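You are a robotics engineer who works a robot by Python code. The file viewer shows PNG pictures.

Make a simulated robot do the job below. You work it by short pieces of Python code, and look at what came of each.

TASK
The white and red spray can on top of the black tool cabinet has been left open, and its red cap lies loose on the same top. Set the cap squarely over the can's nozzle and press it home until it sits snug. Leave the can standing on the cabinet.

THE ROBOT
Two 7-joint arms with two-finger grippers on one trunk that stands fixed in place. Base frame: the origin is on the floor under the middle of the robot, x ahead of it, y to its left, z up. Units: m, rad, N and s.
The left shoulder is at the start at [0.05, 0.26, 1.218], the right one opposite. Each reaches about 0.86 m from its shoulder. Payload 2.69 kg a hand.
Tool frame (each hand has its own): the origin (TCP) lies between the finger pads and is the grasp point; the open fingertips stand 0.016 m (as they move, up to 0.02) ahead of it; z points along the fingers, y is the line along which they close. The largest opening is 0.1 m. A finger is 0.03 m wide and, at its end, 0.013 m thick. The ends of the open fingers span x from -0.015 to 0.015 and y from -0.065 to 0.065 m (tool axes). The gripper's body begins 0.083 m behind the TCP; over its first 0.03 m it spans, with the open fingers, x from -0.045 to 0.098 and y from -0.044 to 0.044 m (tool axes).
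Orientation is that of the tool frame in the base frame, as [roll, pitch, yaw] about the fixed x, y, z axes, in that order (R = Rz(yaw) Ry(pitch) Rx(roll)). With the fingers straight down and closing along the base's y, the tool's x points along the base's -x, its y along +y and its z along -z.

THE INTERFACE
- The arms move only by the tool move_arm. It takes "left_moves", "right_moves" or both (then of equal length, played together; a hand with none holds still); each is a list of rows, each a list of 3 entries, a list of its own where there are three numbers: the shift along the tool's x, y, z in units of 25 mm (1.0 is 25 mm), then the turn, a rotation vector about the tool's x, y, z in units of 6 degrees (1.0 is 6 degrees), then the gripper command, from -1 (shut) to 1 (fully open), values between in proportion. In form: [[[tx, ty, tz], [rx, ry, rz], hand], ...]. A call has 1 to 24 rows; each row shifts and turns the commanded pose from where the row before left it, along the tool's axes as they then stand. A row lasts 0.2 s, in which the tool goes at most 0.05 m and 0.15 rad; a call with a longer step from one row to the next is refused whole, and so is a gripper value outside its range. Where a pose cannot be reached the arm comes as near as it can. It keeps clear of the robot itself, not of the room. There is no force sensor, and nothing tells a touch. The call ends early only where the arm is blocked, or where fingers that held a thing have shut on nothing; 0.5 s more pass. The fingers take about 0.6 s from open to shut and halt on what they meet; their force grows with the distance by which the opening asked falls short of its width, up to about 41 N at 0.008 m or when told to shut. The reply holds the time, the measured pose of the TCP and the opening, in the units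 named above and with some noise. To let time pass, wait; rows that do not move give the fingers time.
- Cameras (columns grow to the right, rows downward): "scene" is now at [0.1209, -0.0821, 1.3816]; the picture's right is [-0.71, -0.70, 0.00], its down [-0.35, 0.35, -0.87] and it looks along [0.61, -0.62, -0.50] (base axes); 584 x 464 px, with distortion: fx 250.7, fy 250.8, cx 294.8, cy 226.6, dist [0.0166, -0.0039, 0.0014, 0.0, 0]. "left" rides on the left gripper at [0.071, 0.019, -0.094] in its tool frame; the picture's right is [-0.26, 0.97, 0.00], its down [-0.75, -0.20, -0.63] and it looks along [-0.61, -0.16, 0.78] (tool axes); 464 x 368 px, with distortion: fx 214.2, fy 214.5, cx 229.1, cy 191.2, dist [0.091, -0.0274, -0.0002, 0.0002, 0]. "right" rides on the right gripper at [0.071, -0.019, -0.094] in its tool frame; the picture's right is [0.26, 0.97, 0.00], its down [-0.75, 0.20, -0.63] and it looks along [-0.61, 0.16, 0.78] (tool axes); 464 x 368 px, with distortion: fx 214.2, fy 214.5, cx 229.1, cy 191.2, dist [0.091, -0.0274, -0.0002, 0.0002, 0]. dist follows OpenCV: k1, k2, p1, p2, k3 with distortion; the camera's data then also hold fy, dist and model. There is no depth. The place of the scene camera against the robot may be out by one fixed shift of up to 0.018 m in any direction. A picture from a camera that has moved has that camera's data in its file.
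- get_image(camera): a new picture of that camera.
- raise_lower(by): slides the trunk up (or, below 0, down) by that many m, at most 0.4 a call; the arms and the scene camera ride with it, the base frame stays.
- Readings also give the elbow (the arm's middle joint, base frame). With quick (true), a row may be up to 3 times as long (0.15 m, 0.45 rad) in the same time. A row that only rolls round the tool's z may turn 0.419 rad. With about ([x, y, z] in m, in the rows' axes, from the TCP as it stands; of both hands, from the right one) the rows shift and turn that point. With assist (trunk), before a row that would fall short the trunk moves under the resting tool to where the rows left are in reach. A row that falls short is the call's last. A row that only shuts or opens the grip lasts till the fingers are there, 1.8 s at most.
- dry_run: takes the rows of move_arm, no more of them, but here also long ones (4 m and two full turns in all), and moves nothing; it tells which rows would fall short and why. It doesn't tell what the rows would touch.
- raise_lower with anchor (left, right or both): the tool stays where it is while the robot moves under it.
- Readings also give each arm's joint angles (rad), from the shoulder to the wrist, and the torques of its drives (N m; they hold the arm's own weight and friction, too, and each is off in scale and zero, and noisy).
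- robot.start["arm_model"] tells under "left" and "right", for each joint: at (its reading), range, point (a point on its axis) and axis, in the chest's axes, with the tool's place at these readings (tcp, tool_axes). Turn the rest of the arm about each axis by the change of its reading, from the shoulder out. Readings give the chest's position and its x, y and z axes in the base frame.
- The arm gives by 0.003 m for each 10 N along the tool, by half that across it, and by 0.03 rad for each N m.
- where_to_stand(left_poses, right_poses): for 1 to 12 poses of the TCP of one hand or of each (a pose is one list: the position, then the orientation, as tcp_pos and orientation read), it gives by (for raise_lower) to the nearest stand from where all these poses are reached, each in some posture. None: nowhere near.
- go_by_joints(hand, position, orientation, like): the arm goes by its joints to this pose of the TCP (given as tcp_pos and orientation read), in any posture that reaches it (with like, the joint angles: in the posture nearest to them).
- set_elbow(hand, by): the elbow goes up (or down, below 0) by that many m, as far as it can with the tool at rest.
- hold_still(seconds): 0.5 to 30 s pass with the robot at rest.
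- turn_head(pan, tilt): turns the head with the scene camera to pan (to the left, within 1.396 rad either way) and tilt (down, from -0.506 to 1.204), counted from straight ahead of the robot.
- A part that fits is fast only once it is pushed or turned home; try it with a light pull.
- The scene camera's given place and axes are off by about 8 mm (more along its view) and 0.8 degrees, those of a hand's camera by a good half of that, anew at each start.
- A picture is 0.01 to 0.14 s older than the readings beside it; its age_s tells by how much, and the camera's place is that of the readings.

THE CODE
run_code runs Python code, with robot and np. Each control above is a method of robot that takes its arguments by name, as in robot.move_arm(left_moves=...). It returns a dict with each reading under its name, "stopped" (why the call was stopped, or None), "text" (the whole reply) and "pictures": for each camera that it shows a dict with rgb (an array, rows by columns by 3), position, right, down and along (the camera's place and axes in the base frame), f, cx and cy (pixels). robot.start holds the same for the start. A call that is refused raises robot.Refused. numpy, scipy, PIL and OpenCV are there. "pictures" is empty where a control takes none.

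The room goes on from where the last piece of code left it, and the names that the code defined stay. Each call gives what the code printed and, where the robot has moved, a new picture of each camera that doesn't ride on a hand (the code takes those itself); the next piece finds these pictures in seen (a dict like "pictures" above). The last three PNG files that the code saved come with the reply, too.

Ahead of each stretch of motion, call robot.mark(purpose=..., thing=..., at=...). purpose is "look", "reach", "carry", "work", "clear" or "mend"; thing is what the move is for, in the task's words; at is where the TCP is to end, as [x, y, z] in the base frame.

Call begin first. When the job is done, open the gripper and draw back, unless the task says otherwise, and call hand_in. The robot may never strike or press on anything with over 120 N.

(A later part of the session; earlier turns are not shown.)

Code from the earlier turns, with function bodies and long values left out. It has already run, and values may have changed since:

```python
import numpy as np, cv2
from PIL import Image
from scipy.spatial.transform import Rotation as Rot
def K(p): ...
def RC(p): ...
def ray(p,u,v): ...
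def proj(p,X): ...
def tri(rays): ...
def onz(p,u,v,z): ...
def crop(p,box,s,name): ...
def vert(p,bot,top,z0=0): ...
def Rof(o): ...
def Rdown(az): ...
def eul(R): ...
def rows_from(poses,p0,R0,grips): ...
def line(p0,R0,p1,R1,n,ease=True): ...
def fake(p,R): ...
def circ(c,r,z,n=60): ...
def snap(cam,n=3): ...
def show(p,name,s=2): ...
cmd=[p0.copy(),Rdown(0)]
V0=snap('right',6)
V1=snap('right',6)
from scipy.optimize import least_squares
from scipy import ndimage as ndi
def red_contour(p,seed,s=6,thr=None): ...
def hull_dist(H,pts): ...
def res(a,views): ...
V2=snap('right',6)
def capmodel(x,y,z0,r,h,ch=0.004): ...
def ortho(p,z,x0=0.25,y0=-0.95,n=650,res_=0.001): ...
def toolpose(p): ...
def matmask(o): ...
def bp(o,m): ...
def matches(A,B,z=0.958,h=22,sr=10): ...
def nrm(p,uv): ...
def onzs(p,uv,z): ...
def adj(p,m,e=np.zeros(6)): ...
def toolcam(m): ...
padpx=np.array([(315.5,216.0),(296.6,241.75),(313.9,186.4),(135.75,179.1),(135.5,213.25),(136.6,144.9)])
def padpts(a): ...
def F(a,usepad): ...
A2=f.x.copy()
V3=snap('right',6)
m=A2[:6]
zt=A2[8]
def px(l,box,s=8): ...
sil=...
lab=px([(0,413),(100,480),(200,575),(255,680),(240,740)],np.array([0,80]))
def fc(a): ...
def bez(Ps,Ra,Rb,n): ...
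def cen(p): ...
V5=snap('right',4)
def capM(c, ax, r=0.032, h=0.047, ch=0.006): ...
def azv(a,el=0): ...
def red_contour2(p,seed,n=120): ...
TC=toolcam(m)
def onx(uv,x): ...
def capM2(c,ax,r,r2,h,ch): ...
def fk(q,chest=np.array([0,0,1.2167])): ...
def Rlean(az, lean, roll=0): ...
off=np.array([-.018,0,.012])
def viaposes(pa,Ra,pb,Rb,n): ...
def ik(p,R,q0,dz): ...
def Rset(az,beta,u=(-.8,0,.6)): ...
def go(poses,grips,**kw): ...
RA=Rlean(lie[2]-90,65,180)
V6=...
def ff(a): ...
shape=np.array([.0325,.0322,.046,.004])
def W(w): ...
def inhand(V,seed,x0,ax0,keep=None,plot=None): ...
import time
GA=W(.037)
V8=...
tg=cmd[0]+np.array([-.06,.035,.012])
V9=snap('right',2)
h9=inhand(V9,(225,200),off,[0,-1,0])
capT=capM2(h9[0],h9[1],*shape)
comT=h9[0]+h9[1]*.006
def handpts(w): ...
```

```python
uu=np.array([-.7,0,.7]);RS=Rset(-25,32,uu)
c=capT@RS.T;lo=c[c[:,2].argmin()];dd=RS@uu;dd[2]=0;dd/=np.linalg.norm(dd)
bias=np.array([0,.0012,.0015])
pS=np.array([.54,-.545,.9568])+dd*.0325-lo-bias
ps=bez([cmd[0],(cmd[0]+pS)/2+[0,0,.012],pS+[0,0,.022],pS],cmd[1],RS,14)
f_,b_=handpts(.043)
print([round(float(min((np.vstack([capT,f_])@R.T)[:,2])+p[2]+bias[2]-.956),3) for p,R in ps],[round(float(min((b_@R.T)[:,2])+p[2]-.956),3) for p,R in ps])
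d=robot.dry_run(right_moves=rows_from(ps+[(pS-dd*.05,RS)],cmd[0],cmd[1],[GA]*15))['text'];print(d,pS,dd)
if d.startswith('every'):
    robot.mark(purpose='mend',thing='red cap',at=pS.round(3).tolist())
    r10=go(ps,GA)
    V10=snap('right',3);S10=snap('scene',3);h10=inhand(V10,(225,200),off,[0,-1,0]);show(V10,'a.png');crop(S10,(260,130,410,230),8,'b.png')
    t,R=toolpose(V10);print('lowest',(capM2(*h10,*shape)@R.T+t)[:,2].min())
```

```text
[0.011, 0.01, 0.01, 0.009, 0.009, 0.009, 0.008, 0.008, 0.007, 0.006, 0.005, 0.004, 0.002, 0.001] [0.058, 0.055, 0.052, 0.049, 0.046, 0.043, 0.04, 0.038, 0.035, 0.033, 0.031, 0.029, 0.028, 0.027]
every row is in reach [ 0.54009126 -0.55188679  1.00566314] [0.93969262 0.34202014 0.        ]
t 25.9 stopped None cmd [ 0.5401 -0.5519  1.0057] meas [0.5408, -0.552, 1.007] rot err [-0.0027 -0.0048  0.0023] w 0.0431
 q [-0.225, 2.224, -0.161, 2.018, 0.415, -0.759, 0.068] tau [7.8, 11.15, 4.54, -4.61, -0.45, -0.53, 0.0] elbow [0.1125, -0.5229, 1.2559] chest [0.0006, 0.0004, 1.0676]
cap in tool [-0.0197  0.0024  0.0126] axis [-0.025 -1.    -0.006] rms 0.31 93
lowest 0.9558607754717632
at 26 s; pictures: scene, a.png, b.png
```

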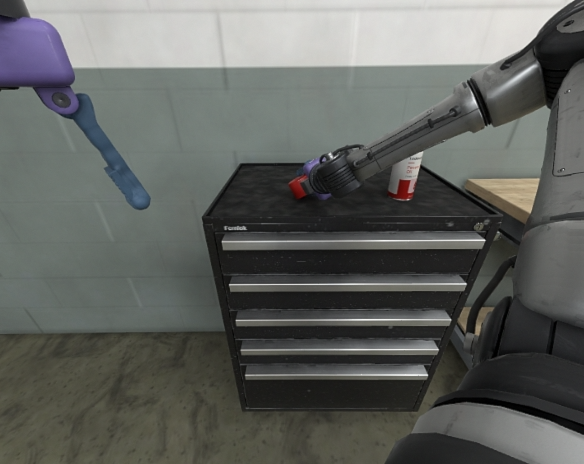

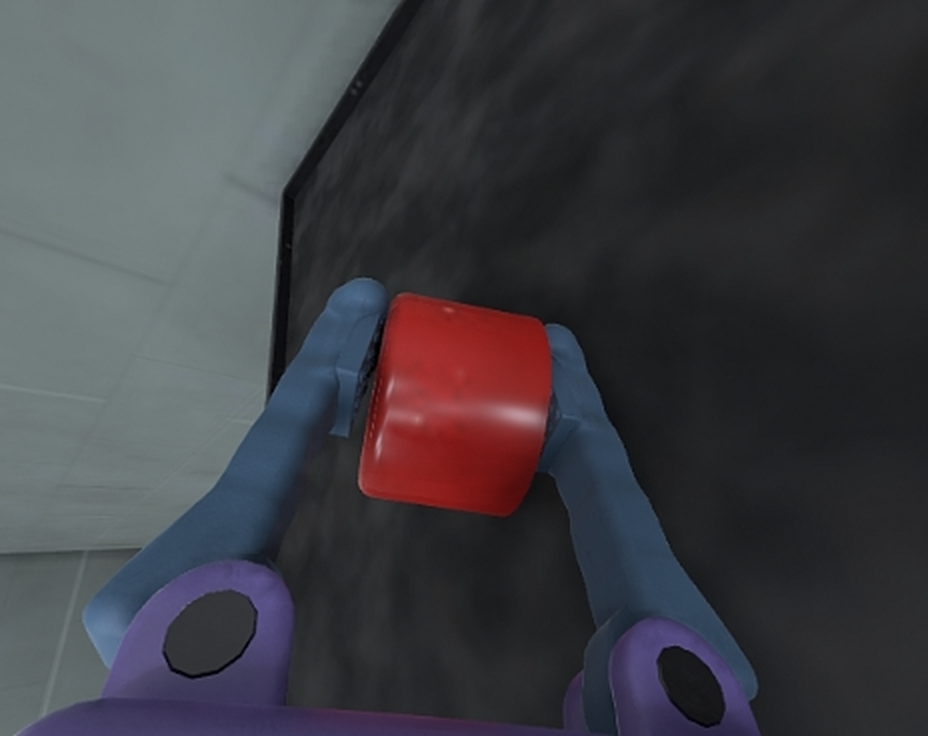

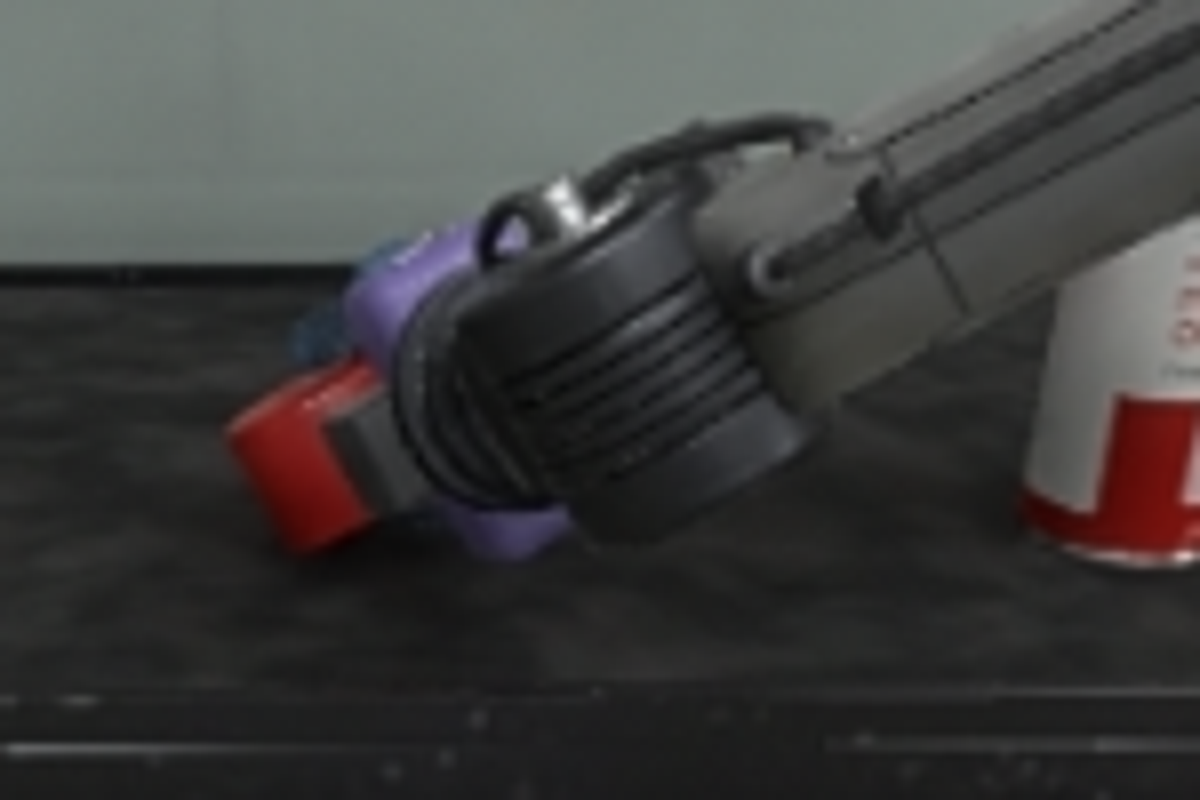

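```python
tg=pS-dd*.048
robot.mark(purpose='mend',thing='red cap',at=tg.round(3).tolist())
r11=go([(pS,RS)]*2+line(pS,RS,tg,RS,7),[W(.048)]+[W(.054)]*8)
V11=snap('right',3);S11=snap('scene',3);show(V11,'a.png');crop(S11,(260,130,410,230),8,'b.png')
```

```text
t 28.5 stopped None cmd [ 0.495  -0.5683  1.0057] meas [0.4961, -0.5698, 1.006] rot err [-0.0009 -0.0055  0.0013] w 0.0539
 q [0.016, 2.197, -0.401, 2.119, 0.337, -0.726, 0.068] tau [5.7, 12.9, 4.9, -4.1, -0.37, -0.67, 0.03] elbow [0.0645, -0.5307, 1.2534] chest [0.0006, 0.0003, 1.0676]
at 29 s; pictures: scene, a.png, b.png
```

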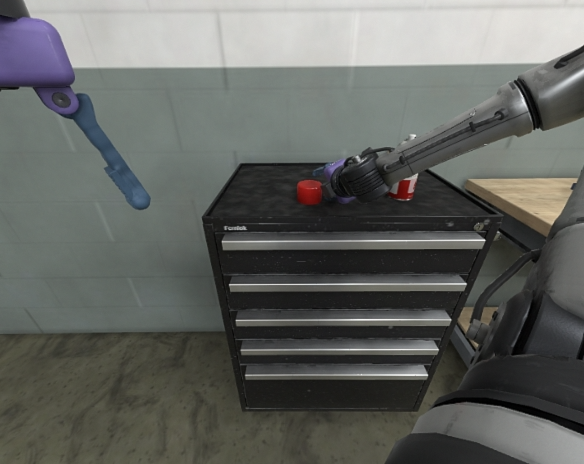

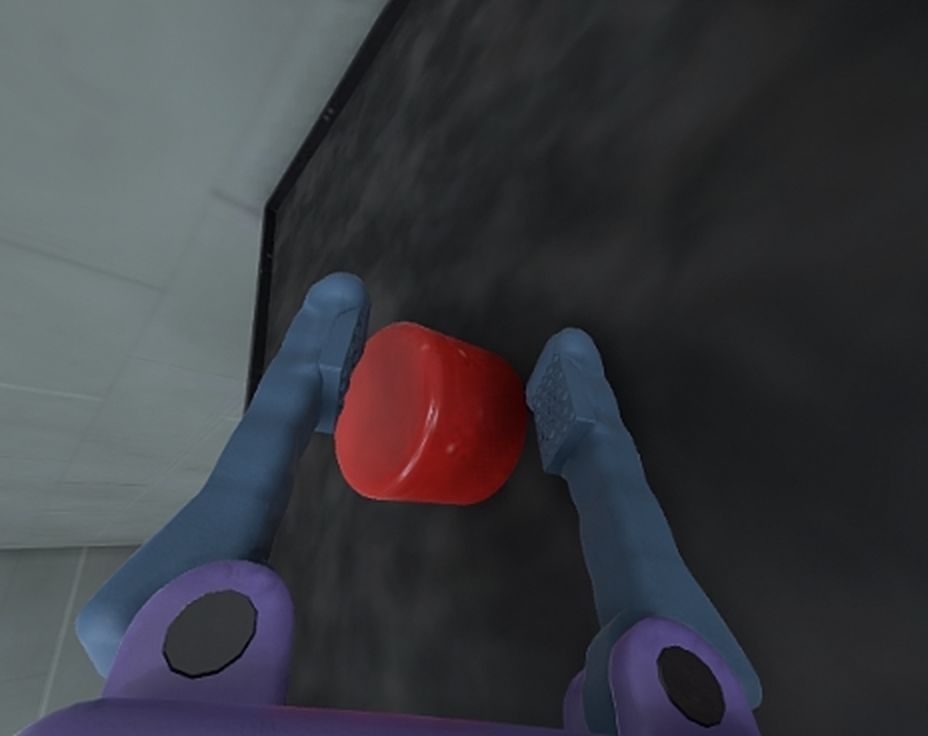

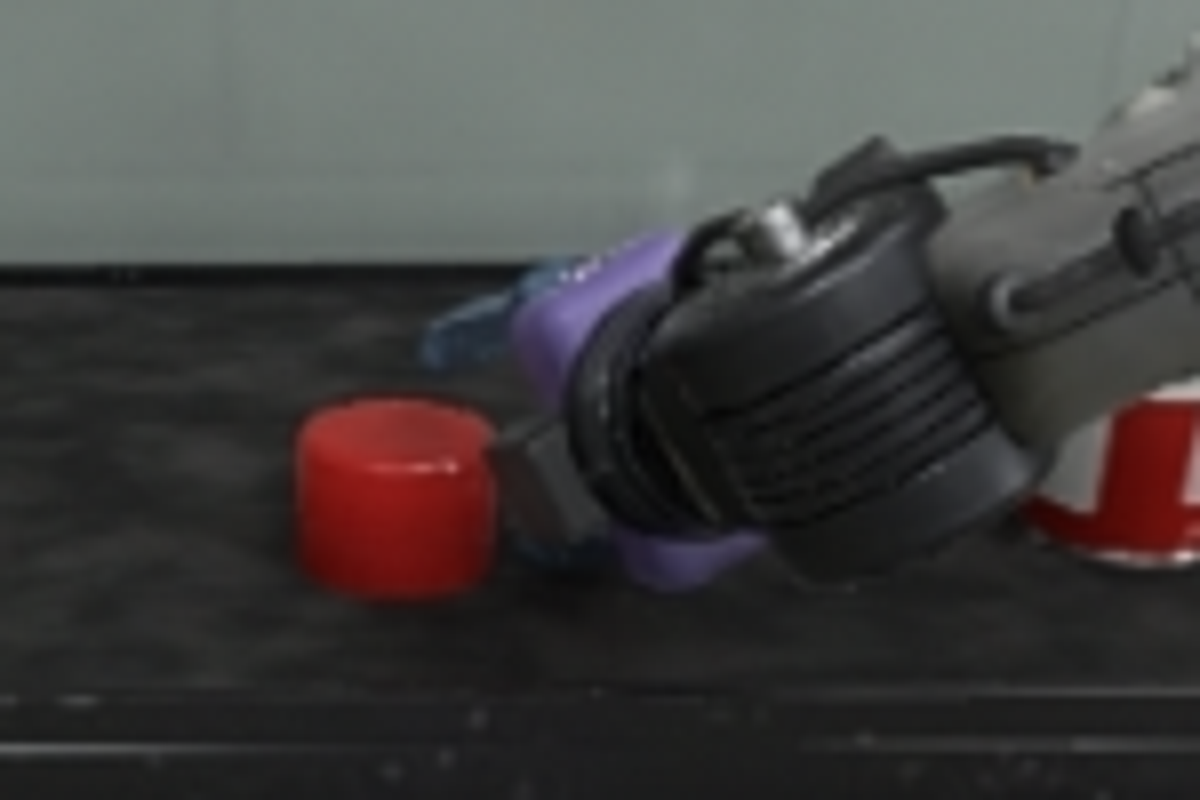

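```python
t,R=toolpose(V11)
h11=inhand(V11,(210,205),R.T@(np.array([.54,-.545,.979])-t),R.T@[0,0,1.])
capW=t+R@h11[0];print(capW,R@h11[1])
f_,b_=handpts(.054);print('finger to cap axis',np.linalg.norm((f_@R.T+t-capW)[:,:2],axis=1).round(3),(f_@R.T+t)[:,2].round(3))
RG=Rdown(20);print(np.degrees(Rot.from_matrix(RS.T@RG).magnitude()))
dn=np.array([0,0,-.08])
ps=viaposes(cmd[0],RS,np.r_[capW[:2],1.045]+dn,RG,6)+[(np.array(q)+dn,RG) for q in [np.r_[capW[:2],.975],np.r_[capW[:2],1.0],(.45,-.65,1.15),(.368,-.739,1.175),(.368,-.739,1.09)]]
print(robot.dry_run(right_moves=rows_from(ps,cmd[0],cmd[1],[1]*len(ps)))['text'])
q=np.array(r11['right_joint angles'])
for a,b in ps:
    q,err,pts=ik(a-dn,b,q,-.07);print('   ',q.round(2),round(err,4),'elbow',pts[3].round(2),'wrist',pts[5].round(2))
```

```text
cap in tool [-0.0441 -0.0007  0.0307] axis [ 0.364 -0.859 -0.36 ] rms 0.4 98
[ 0.53282289 -0.54681332  0.97800762] [0.01653229 0.00593396 0.99984572]
finger to cap axis [0.036 0.016 0.03  0.013 0.063 0.041 0.07  0.048 0.051 0.044 0.045 0.04  0.08  0.066 0.087 0.072] [1.029 1.016 1.04  1.027 0.983 0.97  0.972 0.959 1.041 1.027 1.052 1.038 0.995 0.981 0.984 0.97 ]
90.7342636566468
every row is in reach
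    [-0.13  2.34 -0.26  2.04  0.78 -0.69  0.03] 0.0 elbow [ 0.1  -0.5   1.37] wrist [ 0.36 -0.46  1.19]
    [-0.22  2.37 -0.15  1.92  1.25 -0.72 -0.17] 0.0 elbow [ 0.12 -0.49  1.37] wrist [ 0.4  -0.46  1.21]
    [-0.31  2.34 -0.    1.76  1.61 -0.87 -0.33] 0.0 elbow [ 0.14 -0.5   1.36] wrist [ 0.43 -0.47  1.23]
    [-0.44  2.32  0.13  1.57  1.88 -1.03 -0.42] 0.0 elbow [ 0.16 -0.5   1.34] wrist [ 0.47 -0.49  1.25]
    [-0.59  2.32  0.23  1.36  2.11 -1.19 -0.46] 0.0 elbow [ 0.19 -0.5   1.33] wrist [ 0.5  -0.52  1.25]
    [-0.75  2.33  0.32  1.13  2.31 -1.36 -0.47] 0.0 elbow [ 0.22 -0.5   1.3 ] wrist [ 0.53 -0.55  1.25]
    [-0.85  2.3   0.32  1.18  2.29 -1.21 -0.45] 0.0 elbow [ 0.23 -0.5   1.28] wrist [ 0.53 -0.55  1.18]
    [-0.81  2.31  0.32  1.17  2.3  -1.26 -0.45] 0.0 elbow [ 0.23 -0.5   1.29] wrist [ 0.53 -0.55  1.21]
    [-0.47  2.22  0.21  0.95  2.23 -1.65 -0.72] 0.0 elbow [ 0.16 -0.52  1.32] wrist [ 0.45 -0.65  1.35]
    [-0.35  2.13  0.11  0.74  2.13 -1.77 -0.99] 0.0 elbow [ 0.13 -0.54  1.31] wrist [ 0.37 -0.74  1.38]
    [-0.25  1.99  0.02  0.97  2.05 -1.61 -0.88] 0.0 elbow [ 0.1  -0.56  1.27] wrist [ 0.37 -0.74  1.3 ]
at 29 s; pictures: scene
```

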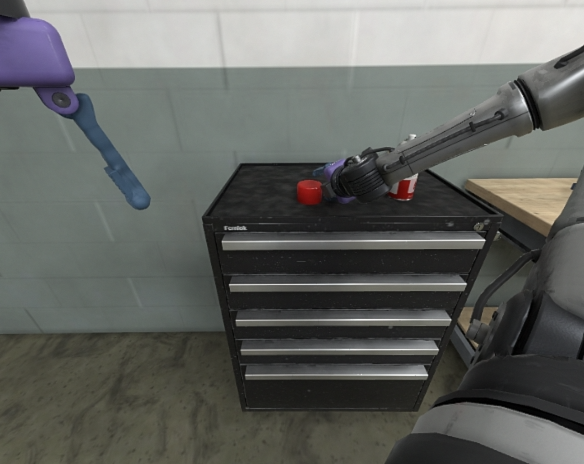

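```python
p1=cmd[0]+[0,0,.08];p2=np.array([.533,-.547,1.038])
ps=bez([p1,[.525,-.552,1.085],p2],RS,RG,14);ws=np.minimum(.1,np.linspace(.058,.11,14))
print([round(float(min((np.vstack(handpts(w))@R.T)[:,2])+p[2]),3) for (p,R),w in zip(ps,ws)])
robot.mark(purpose='mend',thing='red cap',at=p2.round(3).tolist())
r=robot.raise_lower(by=.08);print(r['stopped'],r['right_tcp_pos'],r['chest position']);cmd[0]=p1
r12=go(ps,W(ws))
V12=snap('right',4);S12=snap('scene',4);show(V12,'a.png')
t,R=toolpose(V12)
C12=adj(V12,m);c12=red_contour2(V12,(230,140))
g=least_squares(lambda a:hull_dist(proj(C12,capM2(a,[0,0,1],*shape)),c12)+.1,capW,x_scale=.001,loss='soft_l1',f_scale=.3);print(g.x.round(4),np.std(g.fun),t,g.x-t);capW=g.x
```

```text
[1.037, 1.035, 1.033, 1.031, 1.029, 1.028, 1.026, 1.025, 1.023, 1.022, 1.021, 1.02, 1.02, 1.019]
None [0.4954, -0.5688, 1.0866] [-0.0002, -0.0005, 1.1479]
t 33.4 stopped None cmd [ 0.533 -0.547  1.038] meas [0.5353, -0.5478, 1.0393] rot err [ 0.0042 -0.007   0.0035] w 0.0979
 q [-0.759, 2.309, 0.349, 1.133, 2.288, -1.351, -0.461] tau [13.74, 8.53, 3.73, -4.97, 0.17, -0.11, 0.11] elbow [0.2199, -0.4989, 1.2992] chest [-0.0017, -0.0003, 1.1484]
[ 0.5316 -0.5441  0.978 ] 0.182855734255128 [ 0.53339522 -0.5477681   1.04072713] [-0.00178516  0.00371093 -0.06272582]
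at 33 s; pictures: scene, a.png
```

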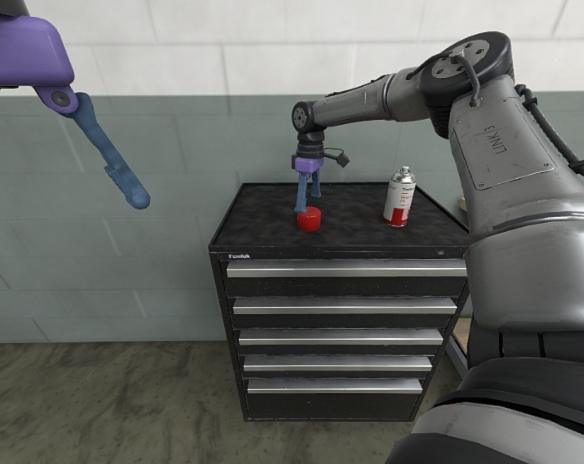

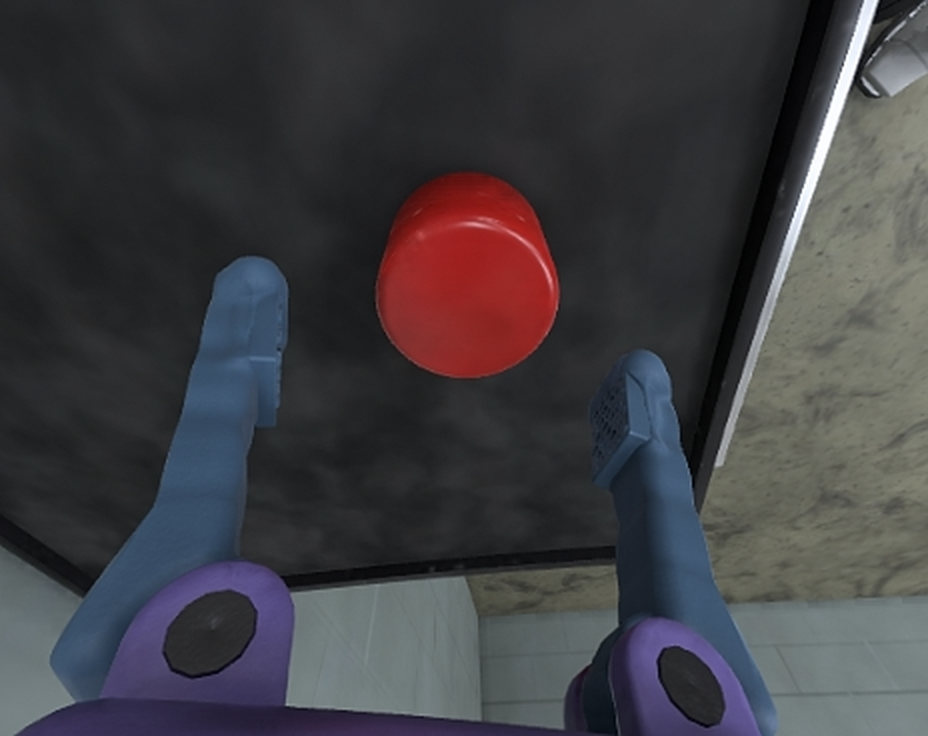

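```python
im=V2['rgb'].astype(float);bl=(im[...,2]-im[...,0])>18
for box in [(100,120,150,150),(295,165,345,195)]:
    ys,xs=np.nonzero(bl[box[1]:box[3],box[0]:box[2]]);d=nrm(TC,np.c_[xs+box[0],ys+box[1]])@RC(TC).T
    sl=(-d[:,0]/d[:,2]).min();o=TC['position'];th=np.arctan(sl)
    for rr in [0.005,0.0065]:
        xc=.015-rr;zc=o[2]+((o[0]-xc)*np.cos(th)-rr)/np.sin(th);print(np.degrees(th).round(2),rr,'tip z',(zc+rr).round(4))
VS=[V0,V1,V2,V5,V6,V9,V12]
MM={}
for i,j in [(0,1),(1,2),(0,2),(1,3),(2,3),(1,4),(3,4),(1,5),(1,6),(2,6),(0,6),(5,6),(3,6)]:
    M=matches(VS[i],VS[j])
    if len(M)>3: MM[(i,j)]=M
print({k:len(v) for k,v in MM.items()})
def F2(a):
    mm=a[:6];z=a[6];pad=a[7:12];E=a[12:].reshape(-1,6);C=[adj(p,mm,e) for p,e in zip(VS,E)];out=[]
    for (i,j),M in MM.items(): out.append((onzs(C[j],M[:,2:],z)-onzs(C[i],M[:,:2],z))[:,:2].ravel()/0.0007)
    out.append((proj(toolcam(mm),padpts(pad))-padpx).ravel()/0.5)
    out+= [mm[:3]/.003,mm[3:]/.006,(E[:,:3]/.0007).ravel(),(E[:,3:]/.0015).ravel()]
    return np.concatenate(out)
f=least_squares(F2,np.r_[m,zt,A2[12:17],np.zeros(6*len(VS))],x_scale=.001,loss='soft_l1');sd=np.sqrt(np.diag(np.linalg.inv(f.jac.T@f.jac)))
print('mount',f.x[:6].round(4),sd[:6].round(4),'z',f.x[6].round(4),sd[6].round(4),'pad',f.x[7:12].round(4));print(f.x[12:].reshape(-1,6).round(4),np.std(f.fun));A3=f.x.copy()
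```

```text
27.89 0.005 tip z 0.0173
27.89 0.0065 tip z 0.0184
27.79 0.005 tip z 0.0178
27.79 0.0065 tip z 0.0189
{(0, 1): 166, (1, 2): 127, (0, 2): 89, (1, 3): 106, (2, 3): 41, (1, 4): 19, (3, 4): 17, (1, 5): 38, (1, 6): 33, (2, 6): 28, (0, 6): 26, (5, 6): 9, (3, 6): 15}
mount [ 0.0029  0.0011 -0.0037  0.0029  0.0038 -0.0036] [0.0007 0.0002 0.0012 0.001  0.001  0.0014] z 0.9602 0.0013 pad [ 0.0105  0.0428 -0.0212  0.0511  0.006 ]
[[ 0.0005  0.0001  0.0004  0.0005  0.0008 -0.0004]
 [ 0.0003 -0.0016  0.0014  0.001  -0.0005  0.0006]
 [-0.0004  0.0004 -0.0005 -0.0015  0.0008 -0.0002]
 [ 0.0002  0.0006 -0.0004 -0.0004  0.0006  0.0002]
 [-0.0002  0.0002 -0.0002 -0.0002  0.0004  0.0009]
 [-0.0001 -0.0002  0.0006 -0.0001  0.0007  0.0004]
 [-0.0002 -0.0003 -0.0008  0.0003  0.0014 -0.0009]] 0.35871544954589446
at 33 s; pictures: none, as the robot has not moved
```

```python
t,R=toolpose(V12)
tg=cmd[0]+np.r_[(capW-t)[:2],-.0637]
robot.mark(purpose='mend',thing='red cap',at=tg.round(3).tolist())
ps=line(cmd[0],RG,tg,RG,5);GB=W(.065)
r13=go(ps+[ps[-1]]*2,[1,1,W(.092),W(.086),W(.08),W(.074),GB])
V13=snap('right',4);S13=snap('scene',4);show(V13,'a.png');crop(S13,(270,170,360,245),10,'b.png');crop(V13,(130,100,330,270),6,'c.png')
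h13=inhand(V13,(228,180),[0,0,0],[0,0,-1])
```

```text
t 35.6 stopped None cmd [ 0.5312 -0.5433  0.9743] meas [0.531, -0.5444, 0.9794] rot err [ 0.0025 -0.0087  0.0045] w 0.0691
 q [-0.841, 2.288, 0.33, 1.196, 2.278, -1.213, -0.44] tau [10.92, 7.09, 2.38, -3.76, 0.06, 0.11, 0.11] elbow [0.2287, -0.5054, 1.2834] chest [-0.001, 0.0, 1.1474]
cap in tool [-0.0007  0.0009  0.0024] axis [-0.02   0.016 -1.   ] rms 0.24 94
at 36 s; pictures: scene, a.png, b.png, c.png
```

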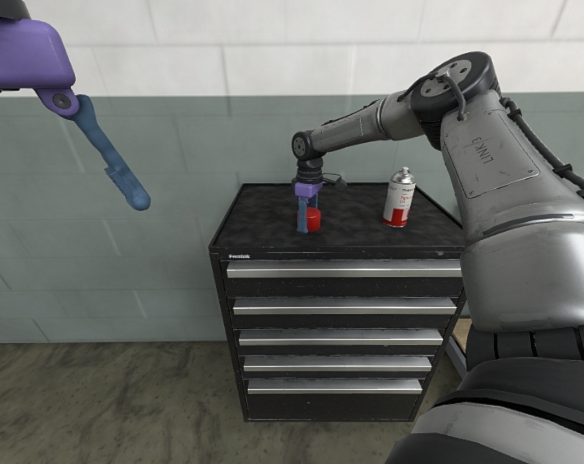

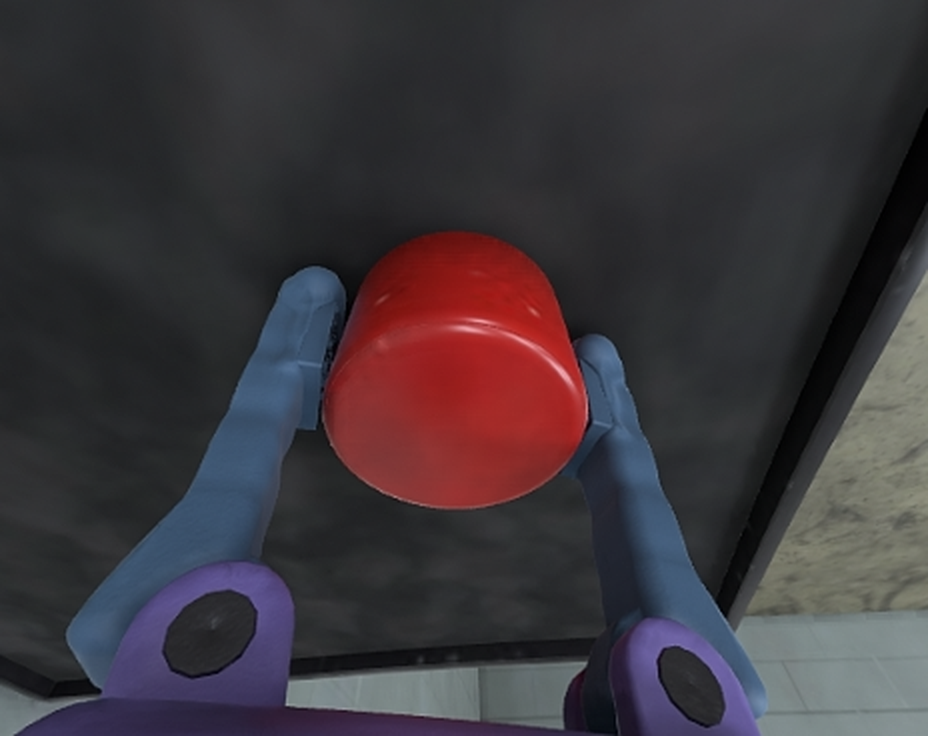

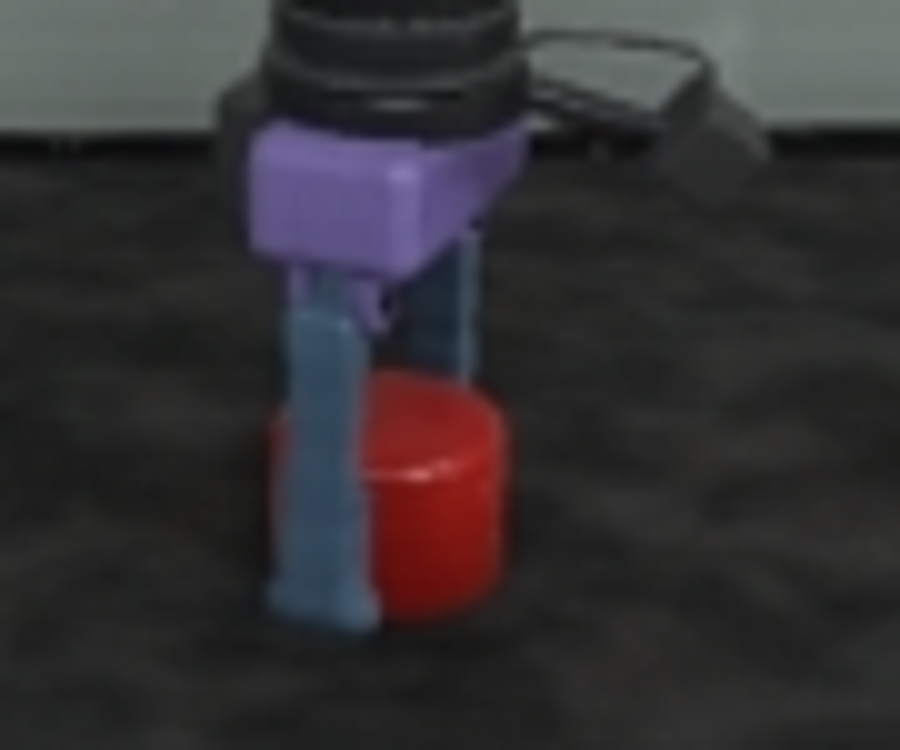

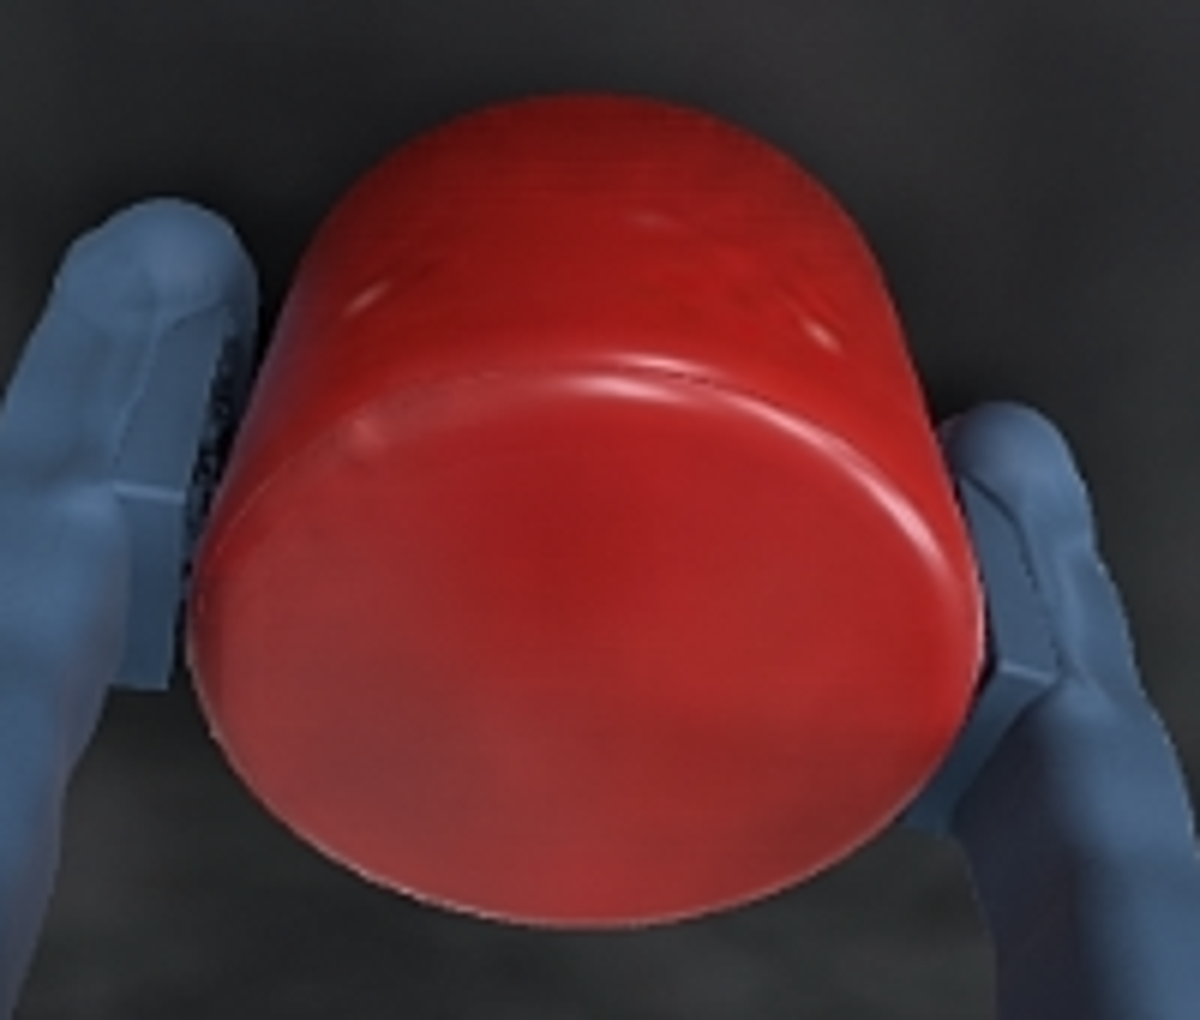

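```python
m_old=m.copy();m=A3[:6].copy();zt=0.9605;TC=toolcam(m);shape=np.array([.0321,.0318,.0454,.004])
h13=inhand(V13,(228,180),[0,0,0],[0,0,-1])
tg=cmd[0]+[-.015,-.018,.022]
robot.mark(purpose='carry',thing='red cap',at=[0.368,-0.739,1.105])
r14=go(bez([cmd[0],cmd[0]+[0,0,.016],tg],RG,RG,5),GB)
V14=snap('right',4);show(V14,'a.png');h14=inhand(V14,(228,180),[0,0,0],[0,0,-1])
```

```text
cap in tool [ 0.001  -0.0001 -0.0004] axis [ 0.001 -0.002 -1.   ] rms 0.8 94
t 37.0 stopped None cmd [ 0.5162 -0.5613  0.9963] meas [0.516, -0.5623, 0.9967] rot err [ 0.0046 -0.0079  0.0045] w 0.0691
 q [-0.766, 2.244, 0.305, 1.208, 2.25, -1.26, -0.461] tau [12.79, 9.52, 3.93, -5.18, 0.08, -0.29, 0.09] elbow [0.2098, -0.5118, 1.288] chest [-0.0005, -0.0007, 1.1479]
cap in tool [ 0.001   0.     -0.0004] axis [ 0.002 -0.004 -1.   ] rms 0.62 94
at 37 s; pictures: scene, a.png
```

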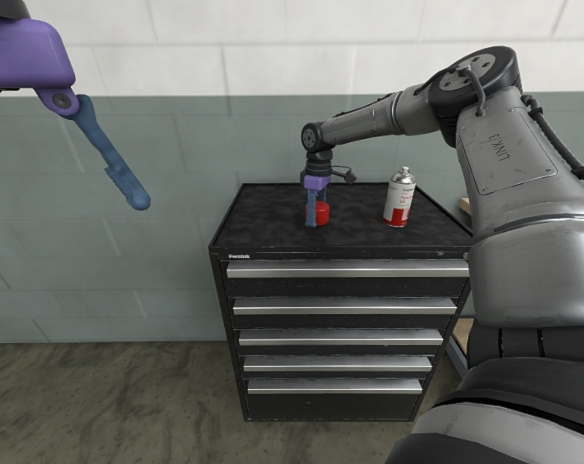

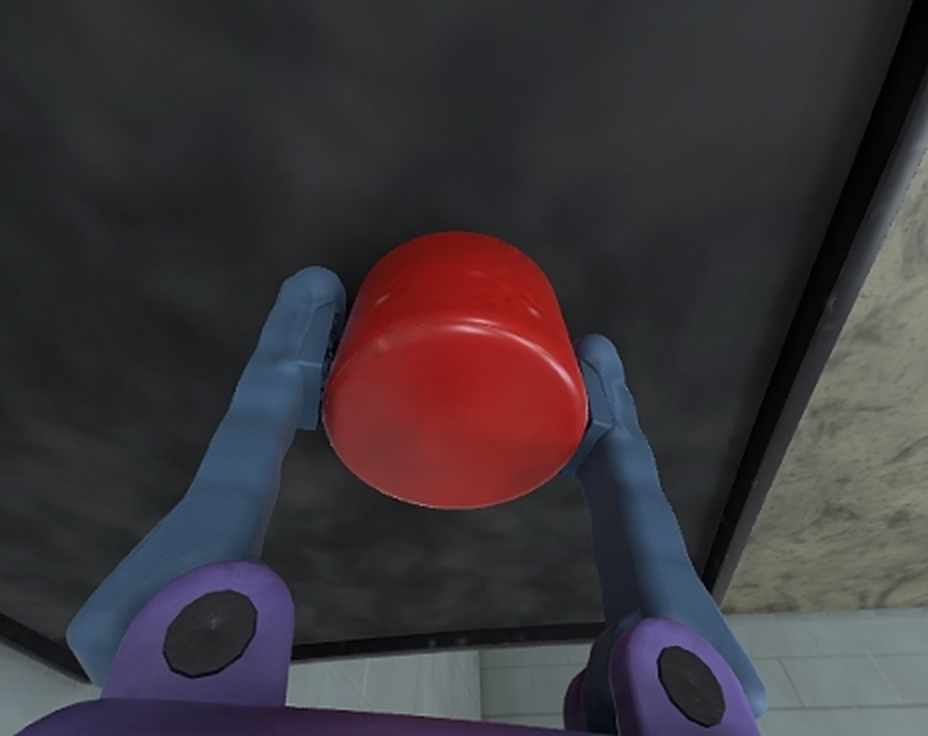

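```python
for V in (V3,V13,V14): h=inhand(V,(228,180),[.003,.002,-.005],[0,0,-1])
h14=h
E3=A3[12:].reshape(-1,6);C=[adj(p,m,e) for p,e in zip(VS,E3)];C5=C[3]
def snap_edges(p,pts,nor,sign,rng_=3,chan=None):
    g=p['rgb'].astype(float).mean(2) if chan is None else p['rgb'][...,chan].astype(float);t=np.arange(-rng_,rng_+.01,.1);out=[]
    for u,n in zip(pts,nor):
        if not(4<u[0]<g.shape[1]-4 and 4<u[1]<g.shape[0]-4): continue
        v=ndi.map_coordinates(g,[u[1]+t*n[1],u[0]+t*n[0]],order=1);d=sign*ndi.gaussian_filter1d(v,6,order=1,mode='nearest');i=d.argmax()
        if 2<i<len(t)-3 and d[i]>.8: out.append(u+t[i]*n)
    return np.array(out)
def arc(p,c,r,z,half=80,n=40):
    a0=np.arctan2(*(p['position'][:2]-c)[::-1]);a=a0+np.radians(np.linspace(-half,half,n))
    u=proj(p,np.stack([c[0]+r*np.cos(a),c[1]+r*np.sin(a),np.full(n,z)],1));tg=np.gradient(u,axis=0);no=np.c_[tg[:,1],-tg[:,0]];no/=np.linalg.norm(no,axis=1)[:,None]
    cc_=proj(p,[c[0],c[1],z])[0];no*=np.sign(((u-cc_)*no).sum(1))[:,None];return u,no
def sides(p,c,r,z0,z1,n=25):
    v=p['position'][:2]-c;a0=np.arctan2(v[1],v[0]);b=np.arccos(r/np.linalg.norm(v));U=[];Nn=[]
    for s in(-1,1):
        zs=np.linspace(z0,z1,n);u=proj(p,np.c_[np.tile(c+r*np.array([np.cos(a0+s*b),np.sin(a0+s*b)]),(n,1)),zs]);ax=proj(p,np.c_[np.tile(c,(n,1)),zs])
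        tg=np.gradient(u,axis=0);no=np.c_[tg[:,1],-tg[:,0]];no/=np.linalg.norm(no,axis=1)[:,None];no*=np.sign(((u-ax)*no).sum(1))[:,None];U.append(u);Nn.append(no)
    return np.vstack(U),np.vstack(Nn)
def side_res(p,uv,c,r):
    d=(nrm(p,uv)@RC(p).T)[:,:2];d/=np.linalg.norm(d,axis=1)[:,None];v=c-p['position'][:2];return np.abs(d[:,0]*v[1]-d[:,1]*v[0])-r
def circ_res(p,uv,c,r,z): return np.linalg.norm(onzs(p,uv,z)[:,:2]-c,axis=1)-r
def overlay(p,sets,box,s,name):
    im=np.array(crop(p,box,s,name))
    for pts,col in sets:
        for u in pts: cv2.circle(im,(int((u[0]+.5-box[0])*s),int((u[1]+.5-box[1])*s)),2,col,-1)
    Image.fromarray(im).save(name)
a=np.array([.368,-.739,.0326,1.085])
for it,rg in enumerate([7,4,3]):
    e1=snap_edges(C5,*arc(C5,a[:2],a[2],a[3],75),+1,rg);e2=snap_edges(C5,*sides(C5,a[:2],a[2],zt+.05,a[3]-.005),-1,rg);e3=snap_edges(C5,*arc(C5,a[:2],a[2],zt,70),-1,rg,0)
    g=least_squares(lambda a:1000*np.r_[circ_res(C5,e1,a[:2],a[2],a[3]),side_res(C5,e2,a[:2],a[2]),circ_res(C5,e3,a[:2],a[2],zt+.001)],a,x_scale=.001,loss='soft_l1',f_scale=.3);a=g.x;print(a.round(4),np.std(g.fun),len(e1),len(e2),len(e3))
can=a.copy();E5=(e1,e2,e3)
for nm,uv in [('nozzle top',(32,187)),('valve rim',(42,178))]:
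    o,d=ray(C5,*uv);t=np.dot(can[:2]-o[:2],d[:2])/np.dot(d[:2],d[:2]);print(nm,(o+t*d).round(4))
overlay(V5,[(np.vstack(E5),(0,255,0)),(proj(C5,circ(can[:2],can[2],can[3])),(255,255,0))],(0,75,160,210),7,'a.png')
```

```text
cap in tool [ 0.0032 -0.0002  0.0019] axis [-0.004  0.011 -1.   ] rms 0.24 98
cap in tool [ 0.0023  0.0002 -0.0025] axis [-0.003  0.013 -1.   ] rms 0.27 94
cap in tool [ 0.0023  0.0002 -0.0026] axis [-0.008  0.013 -1.   ] rms 0.27 94
[ 0.3646 -0.7452  0.0339  1.0776] 1.2960703418905044 39 50 40
[ 0.3646 -0.7452  0.0339  1.0777] 1.0499385882844823 40 50 40
[ 0.3646 -0.7452  0.0339  1.0777] 0.8134594877032298 40 50 40
nozzle top [ 0.3648 -0.7453  1.113 ]
valve rim [ 0.3645 -0.7452  1.1011]
at 37 s; pictures: a.png
```

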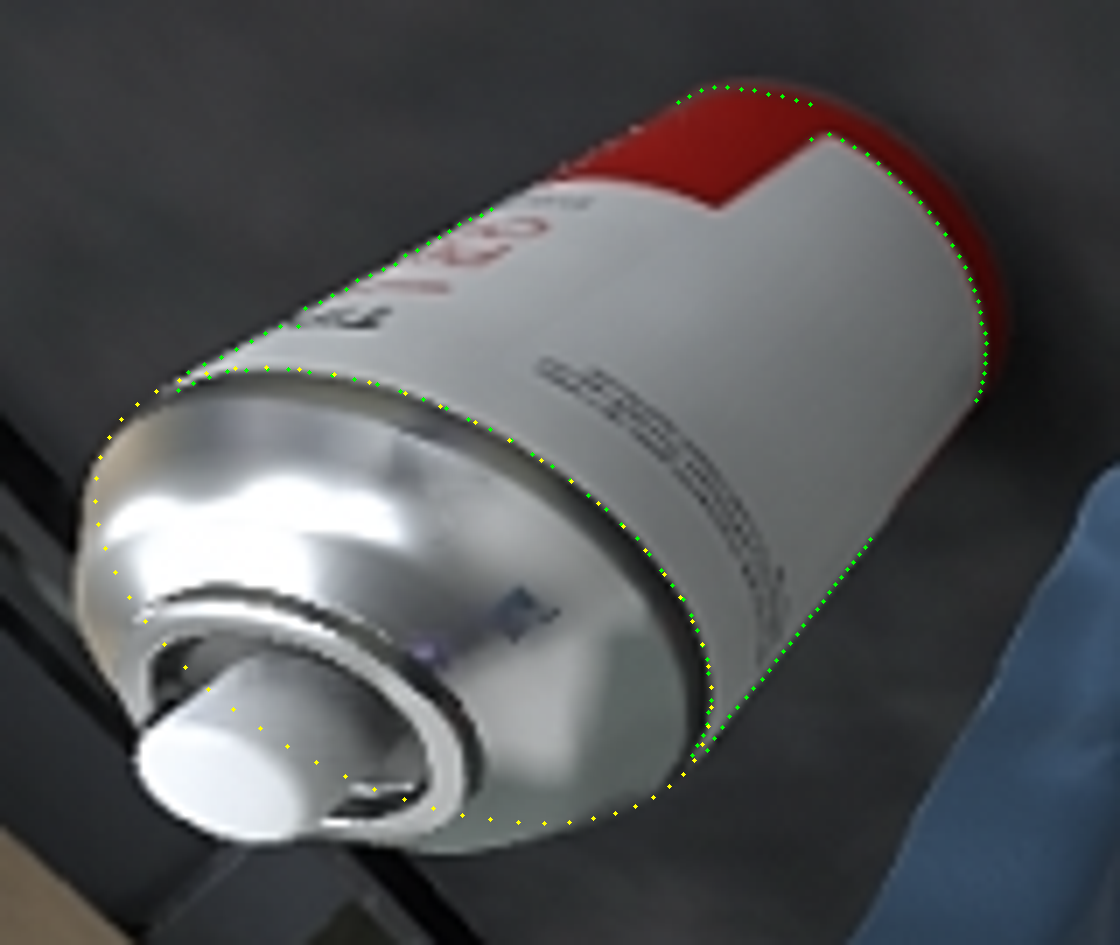

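```python
e1,e2,_=E5;e3=px([(470,156),(560,186),(640,260),(686,350),(680,405),(425,168)],np.array([30,60]),6)
def f5(a): return 1000*np.r_[circ_res(C5,e1,a[:2],a[2],a[3]),side_res(C5,e2,a[:2],a[2]),2*circ_res(C5,e3,a[:2],a[2],zt+.001)]
def f1(a): return 1000*np.r_[circ_res(C[1],lab,a[:2],a[2],a[3]),side_res(C[1],sil[:6],a[:2],a[2]),circ_res(C[1],sil[6:],a[:2],a[2],zt+.001)]
for fn in (f1,f5):
    g=least_squares(fn,[.368,-.739,.0326,1.085],x_scale=.001,loss='soft_l1',f_scale=.5);print(g.x.round(4),np.std(g.fun))
can=g.x
for nm,uv in [('nozzle top',px([(222,783)],np.array([0,75]),7)[0]),('valve rim',px([(298,722)],np.array([0,75]),7)[0])]:
    o,d=ray(C5,*uv);t=np.dot(can[:2]-o[:2],d[:2])/np.dot(d[:2],d[:2]);print(nm,(o+t*d).round(4))
# dome profile from the outline: the largest radius at each height that stays inside the outline
ol=px([(165,395),(120,420),(90,470),(76,570),(95,650),(135,725),(380,850),(450,855),(550,840),(640,800),(690,760)],np.array([0,75]),7)
for z in np.arange(can[3],can[3]+.026,.003): print(round(z,4),np.linalg.norm(onzs(C5,ol,z)[:,:2]-can[:2],axis=1).min().round(4))
```

```text
[ 0.3677 -0.7363  0.0322  1.0865] 0.4259302361588234
[ 0.3678 -0.7366  0.0323  1.0863] 0.406076075199956
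nozzle top [ 0.3673 -0.7364  1.1196]
valve rim [ 0.3675 -0.7365  1.1082]
1.0863 0.0316
1.0893 0.0308
1.0923 0.0303
1.0953 0.0286
1.0983 0.0265
1.1013 0.0242
1.1043 0.0215
1.1073 0.0187
1.1103 0.0153
at 37 s; pictures: none, as the robot has not moved
```

```python
botT=h14[0]+np.array([0,0,shape[2]/2])
tg=np.r_[can[:2]-(RG@botT)[:2]+[0,.001],1.155]
ps=bez([cmd[0],(.49,-.59,1.09),(.455,-.635,1.19),tg],RG,RG,14)
print([(round(float(np.linalg.norm(p[:2]-can[:2])),3),round(float(p[2]-.02),3)) for p,R in ps])
robot.mark(purpose='carry',thing='red cap',at=tg.round(3).tolist())
r15=go(ps,GB)
V15=snap('right',5);S15=snap('scene',6);show(V15,'a.png');crop(S15,(355,110,455,235),8,'b.png');crop(V15,(165,45,295,175),8,'c.png')
h15=inhand(V15,(228,180),[.003,.002,-.005],[0,0,-1])
```

```text
[(0.225, 0.988), (0.218, 1.004), (0.209, 1.023), (0.198, 1.043), (0.184, 1.065), (0.169, 1.085), (0.151, 1.104), (0.131, 1.12), (0.109, 1.131), (0.086, 1.139), (0.062, 1.142), (0.04, 1.142), (0.019, 1.139), (0.003, 1.135)]
t 40.2 stopped None cmd [ 0.3699 -0.7349  1.155 ] meas [0.3698, -0.7346, 1.1552] rot err [ 0.0025 -0.0087  0.0045] w 0.0691
 q [-0.304, 2.07, 0.141, 0.831, 2.059, -1.745, -0.935] tau [6.86, 17.63, 3.44, -3.56, 0.07, -0.2, 0.15] elbow [0.1147, -0.5495, 1.2958] chest [-0.0005, -0.0005, 1.1476]
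cap in tool [ 0.0023  0.     -0.0025] axis [ 0.001  0.008 -1.   ] rms 0.27 94
at 40 s; pictures: scene, a.png, b.png, c.png
```

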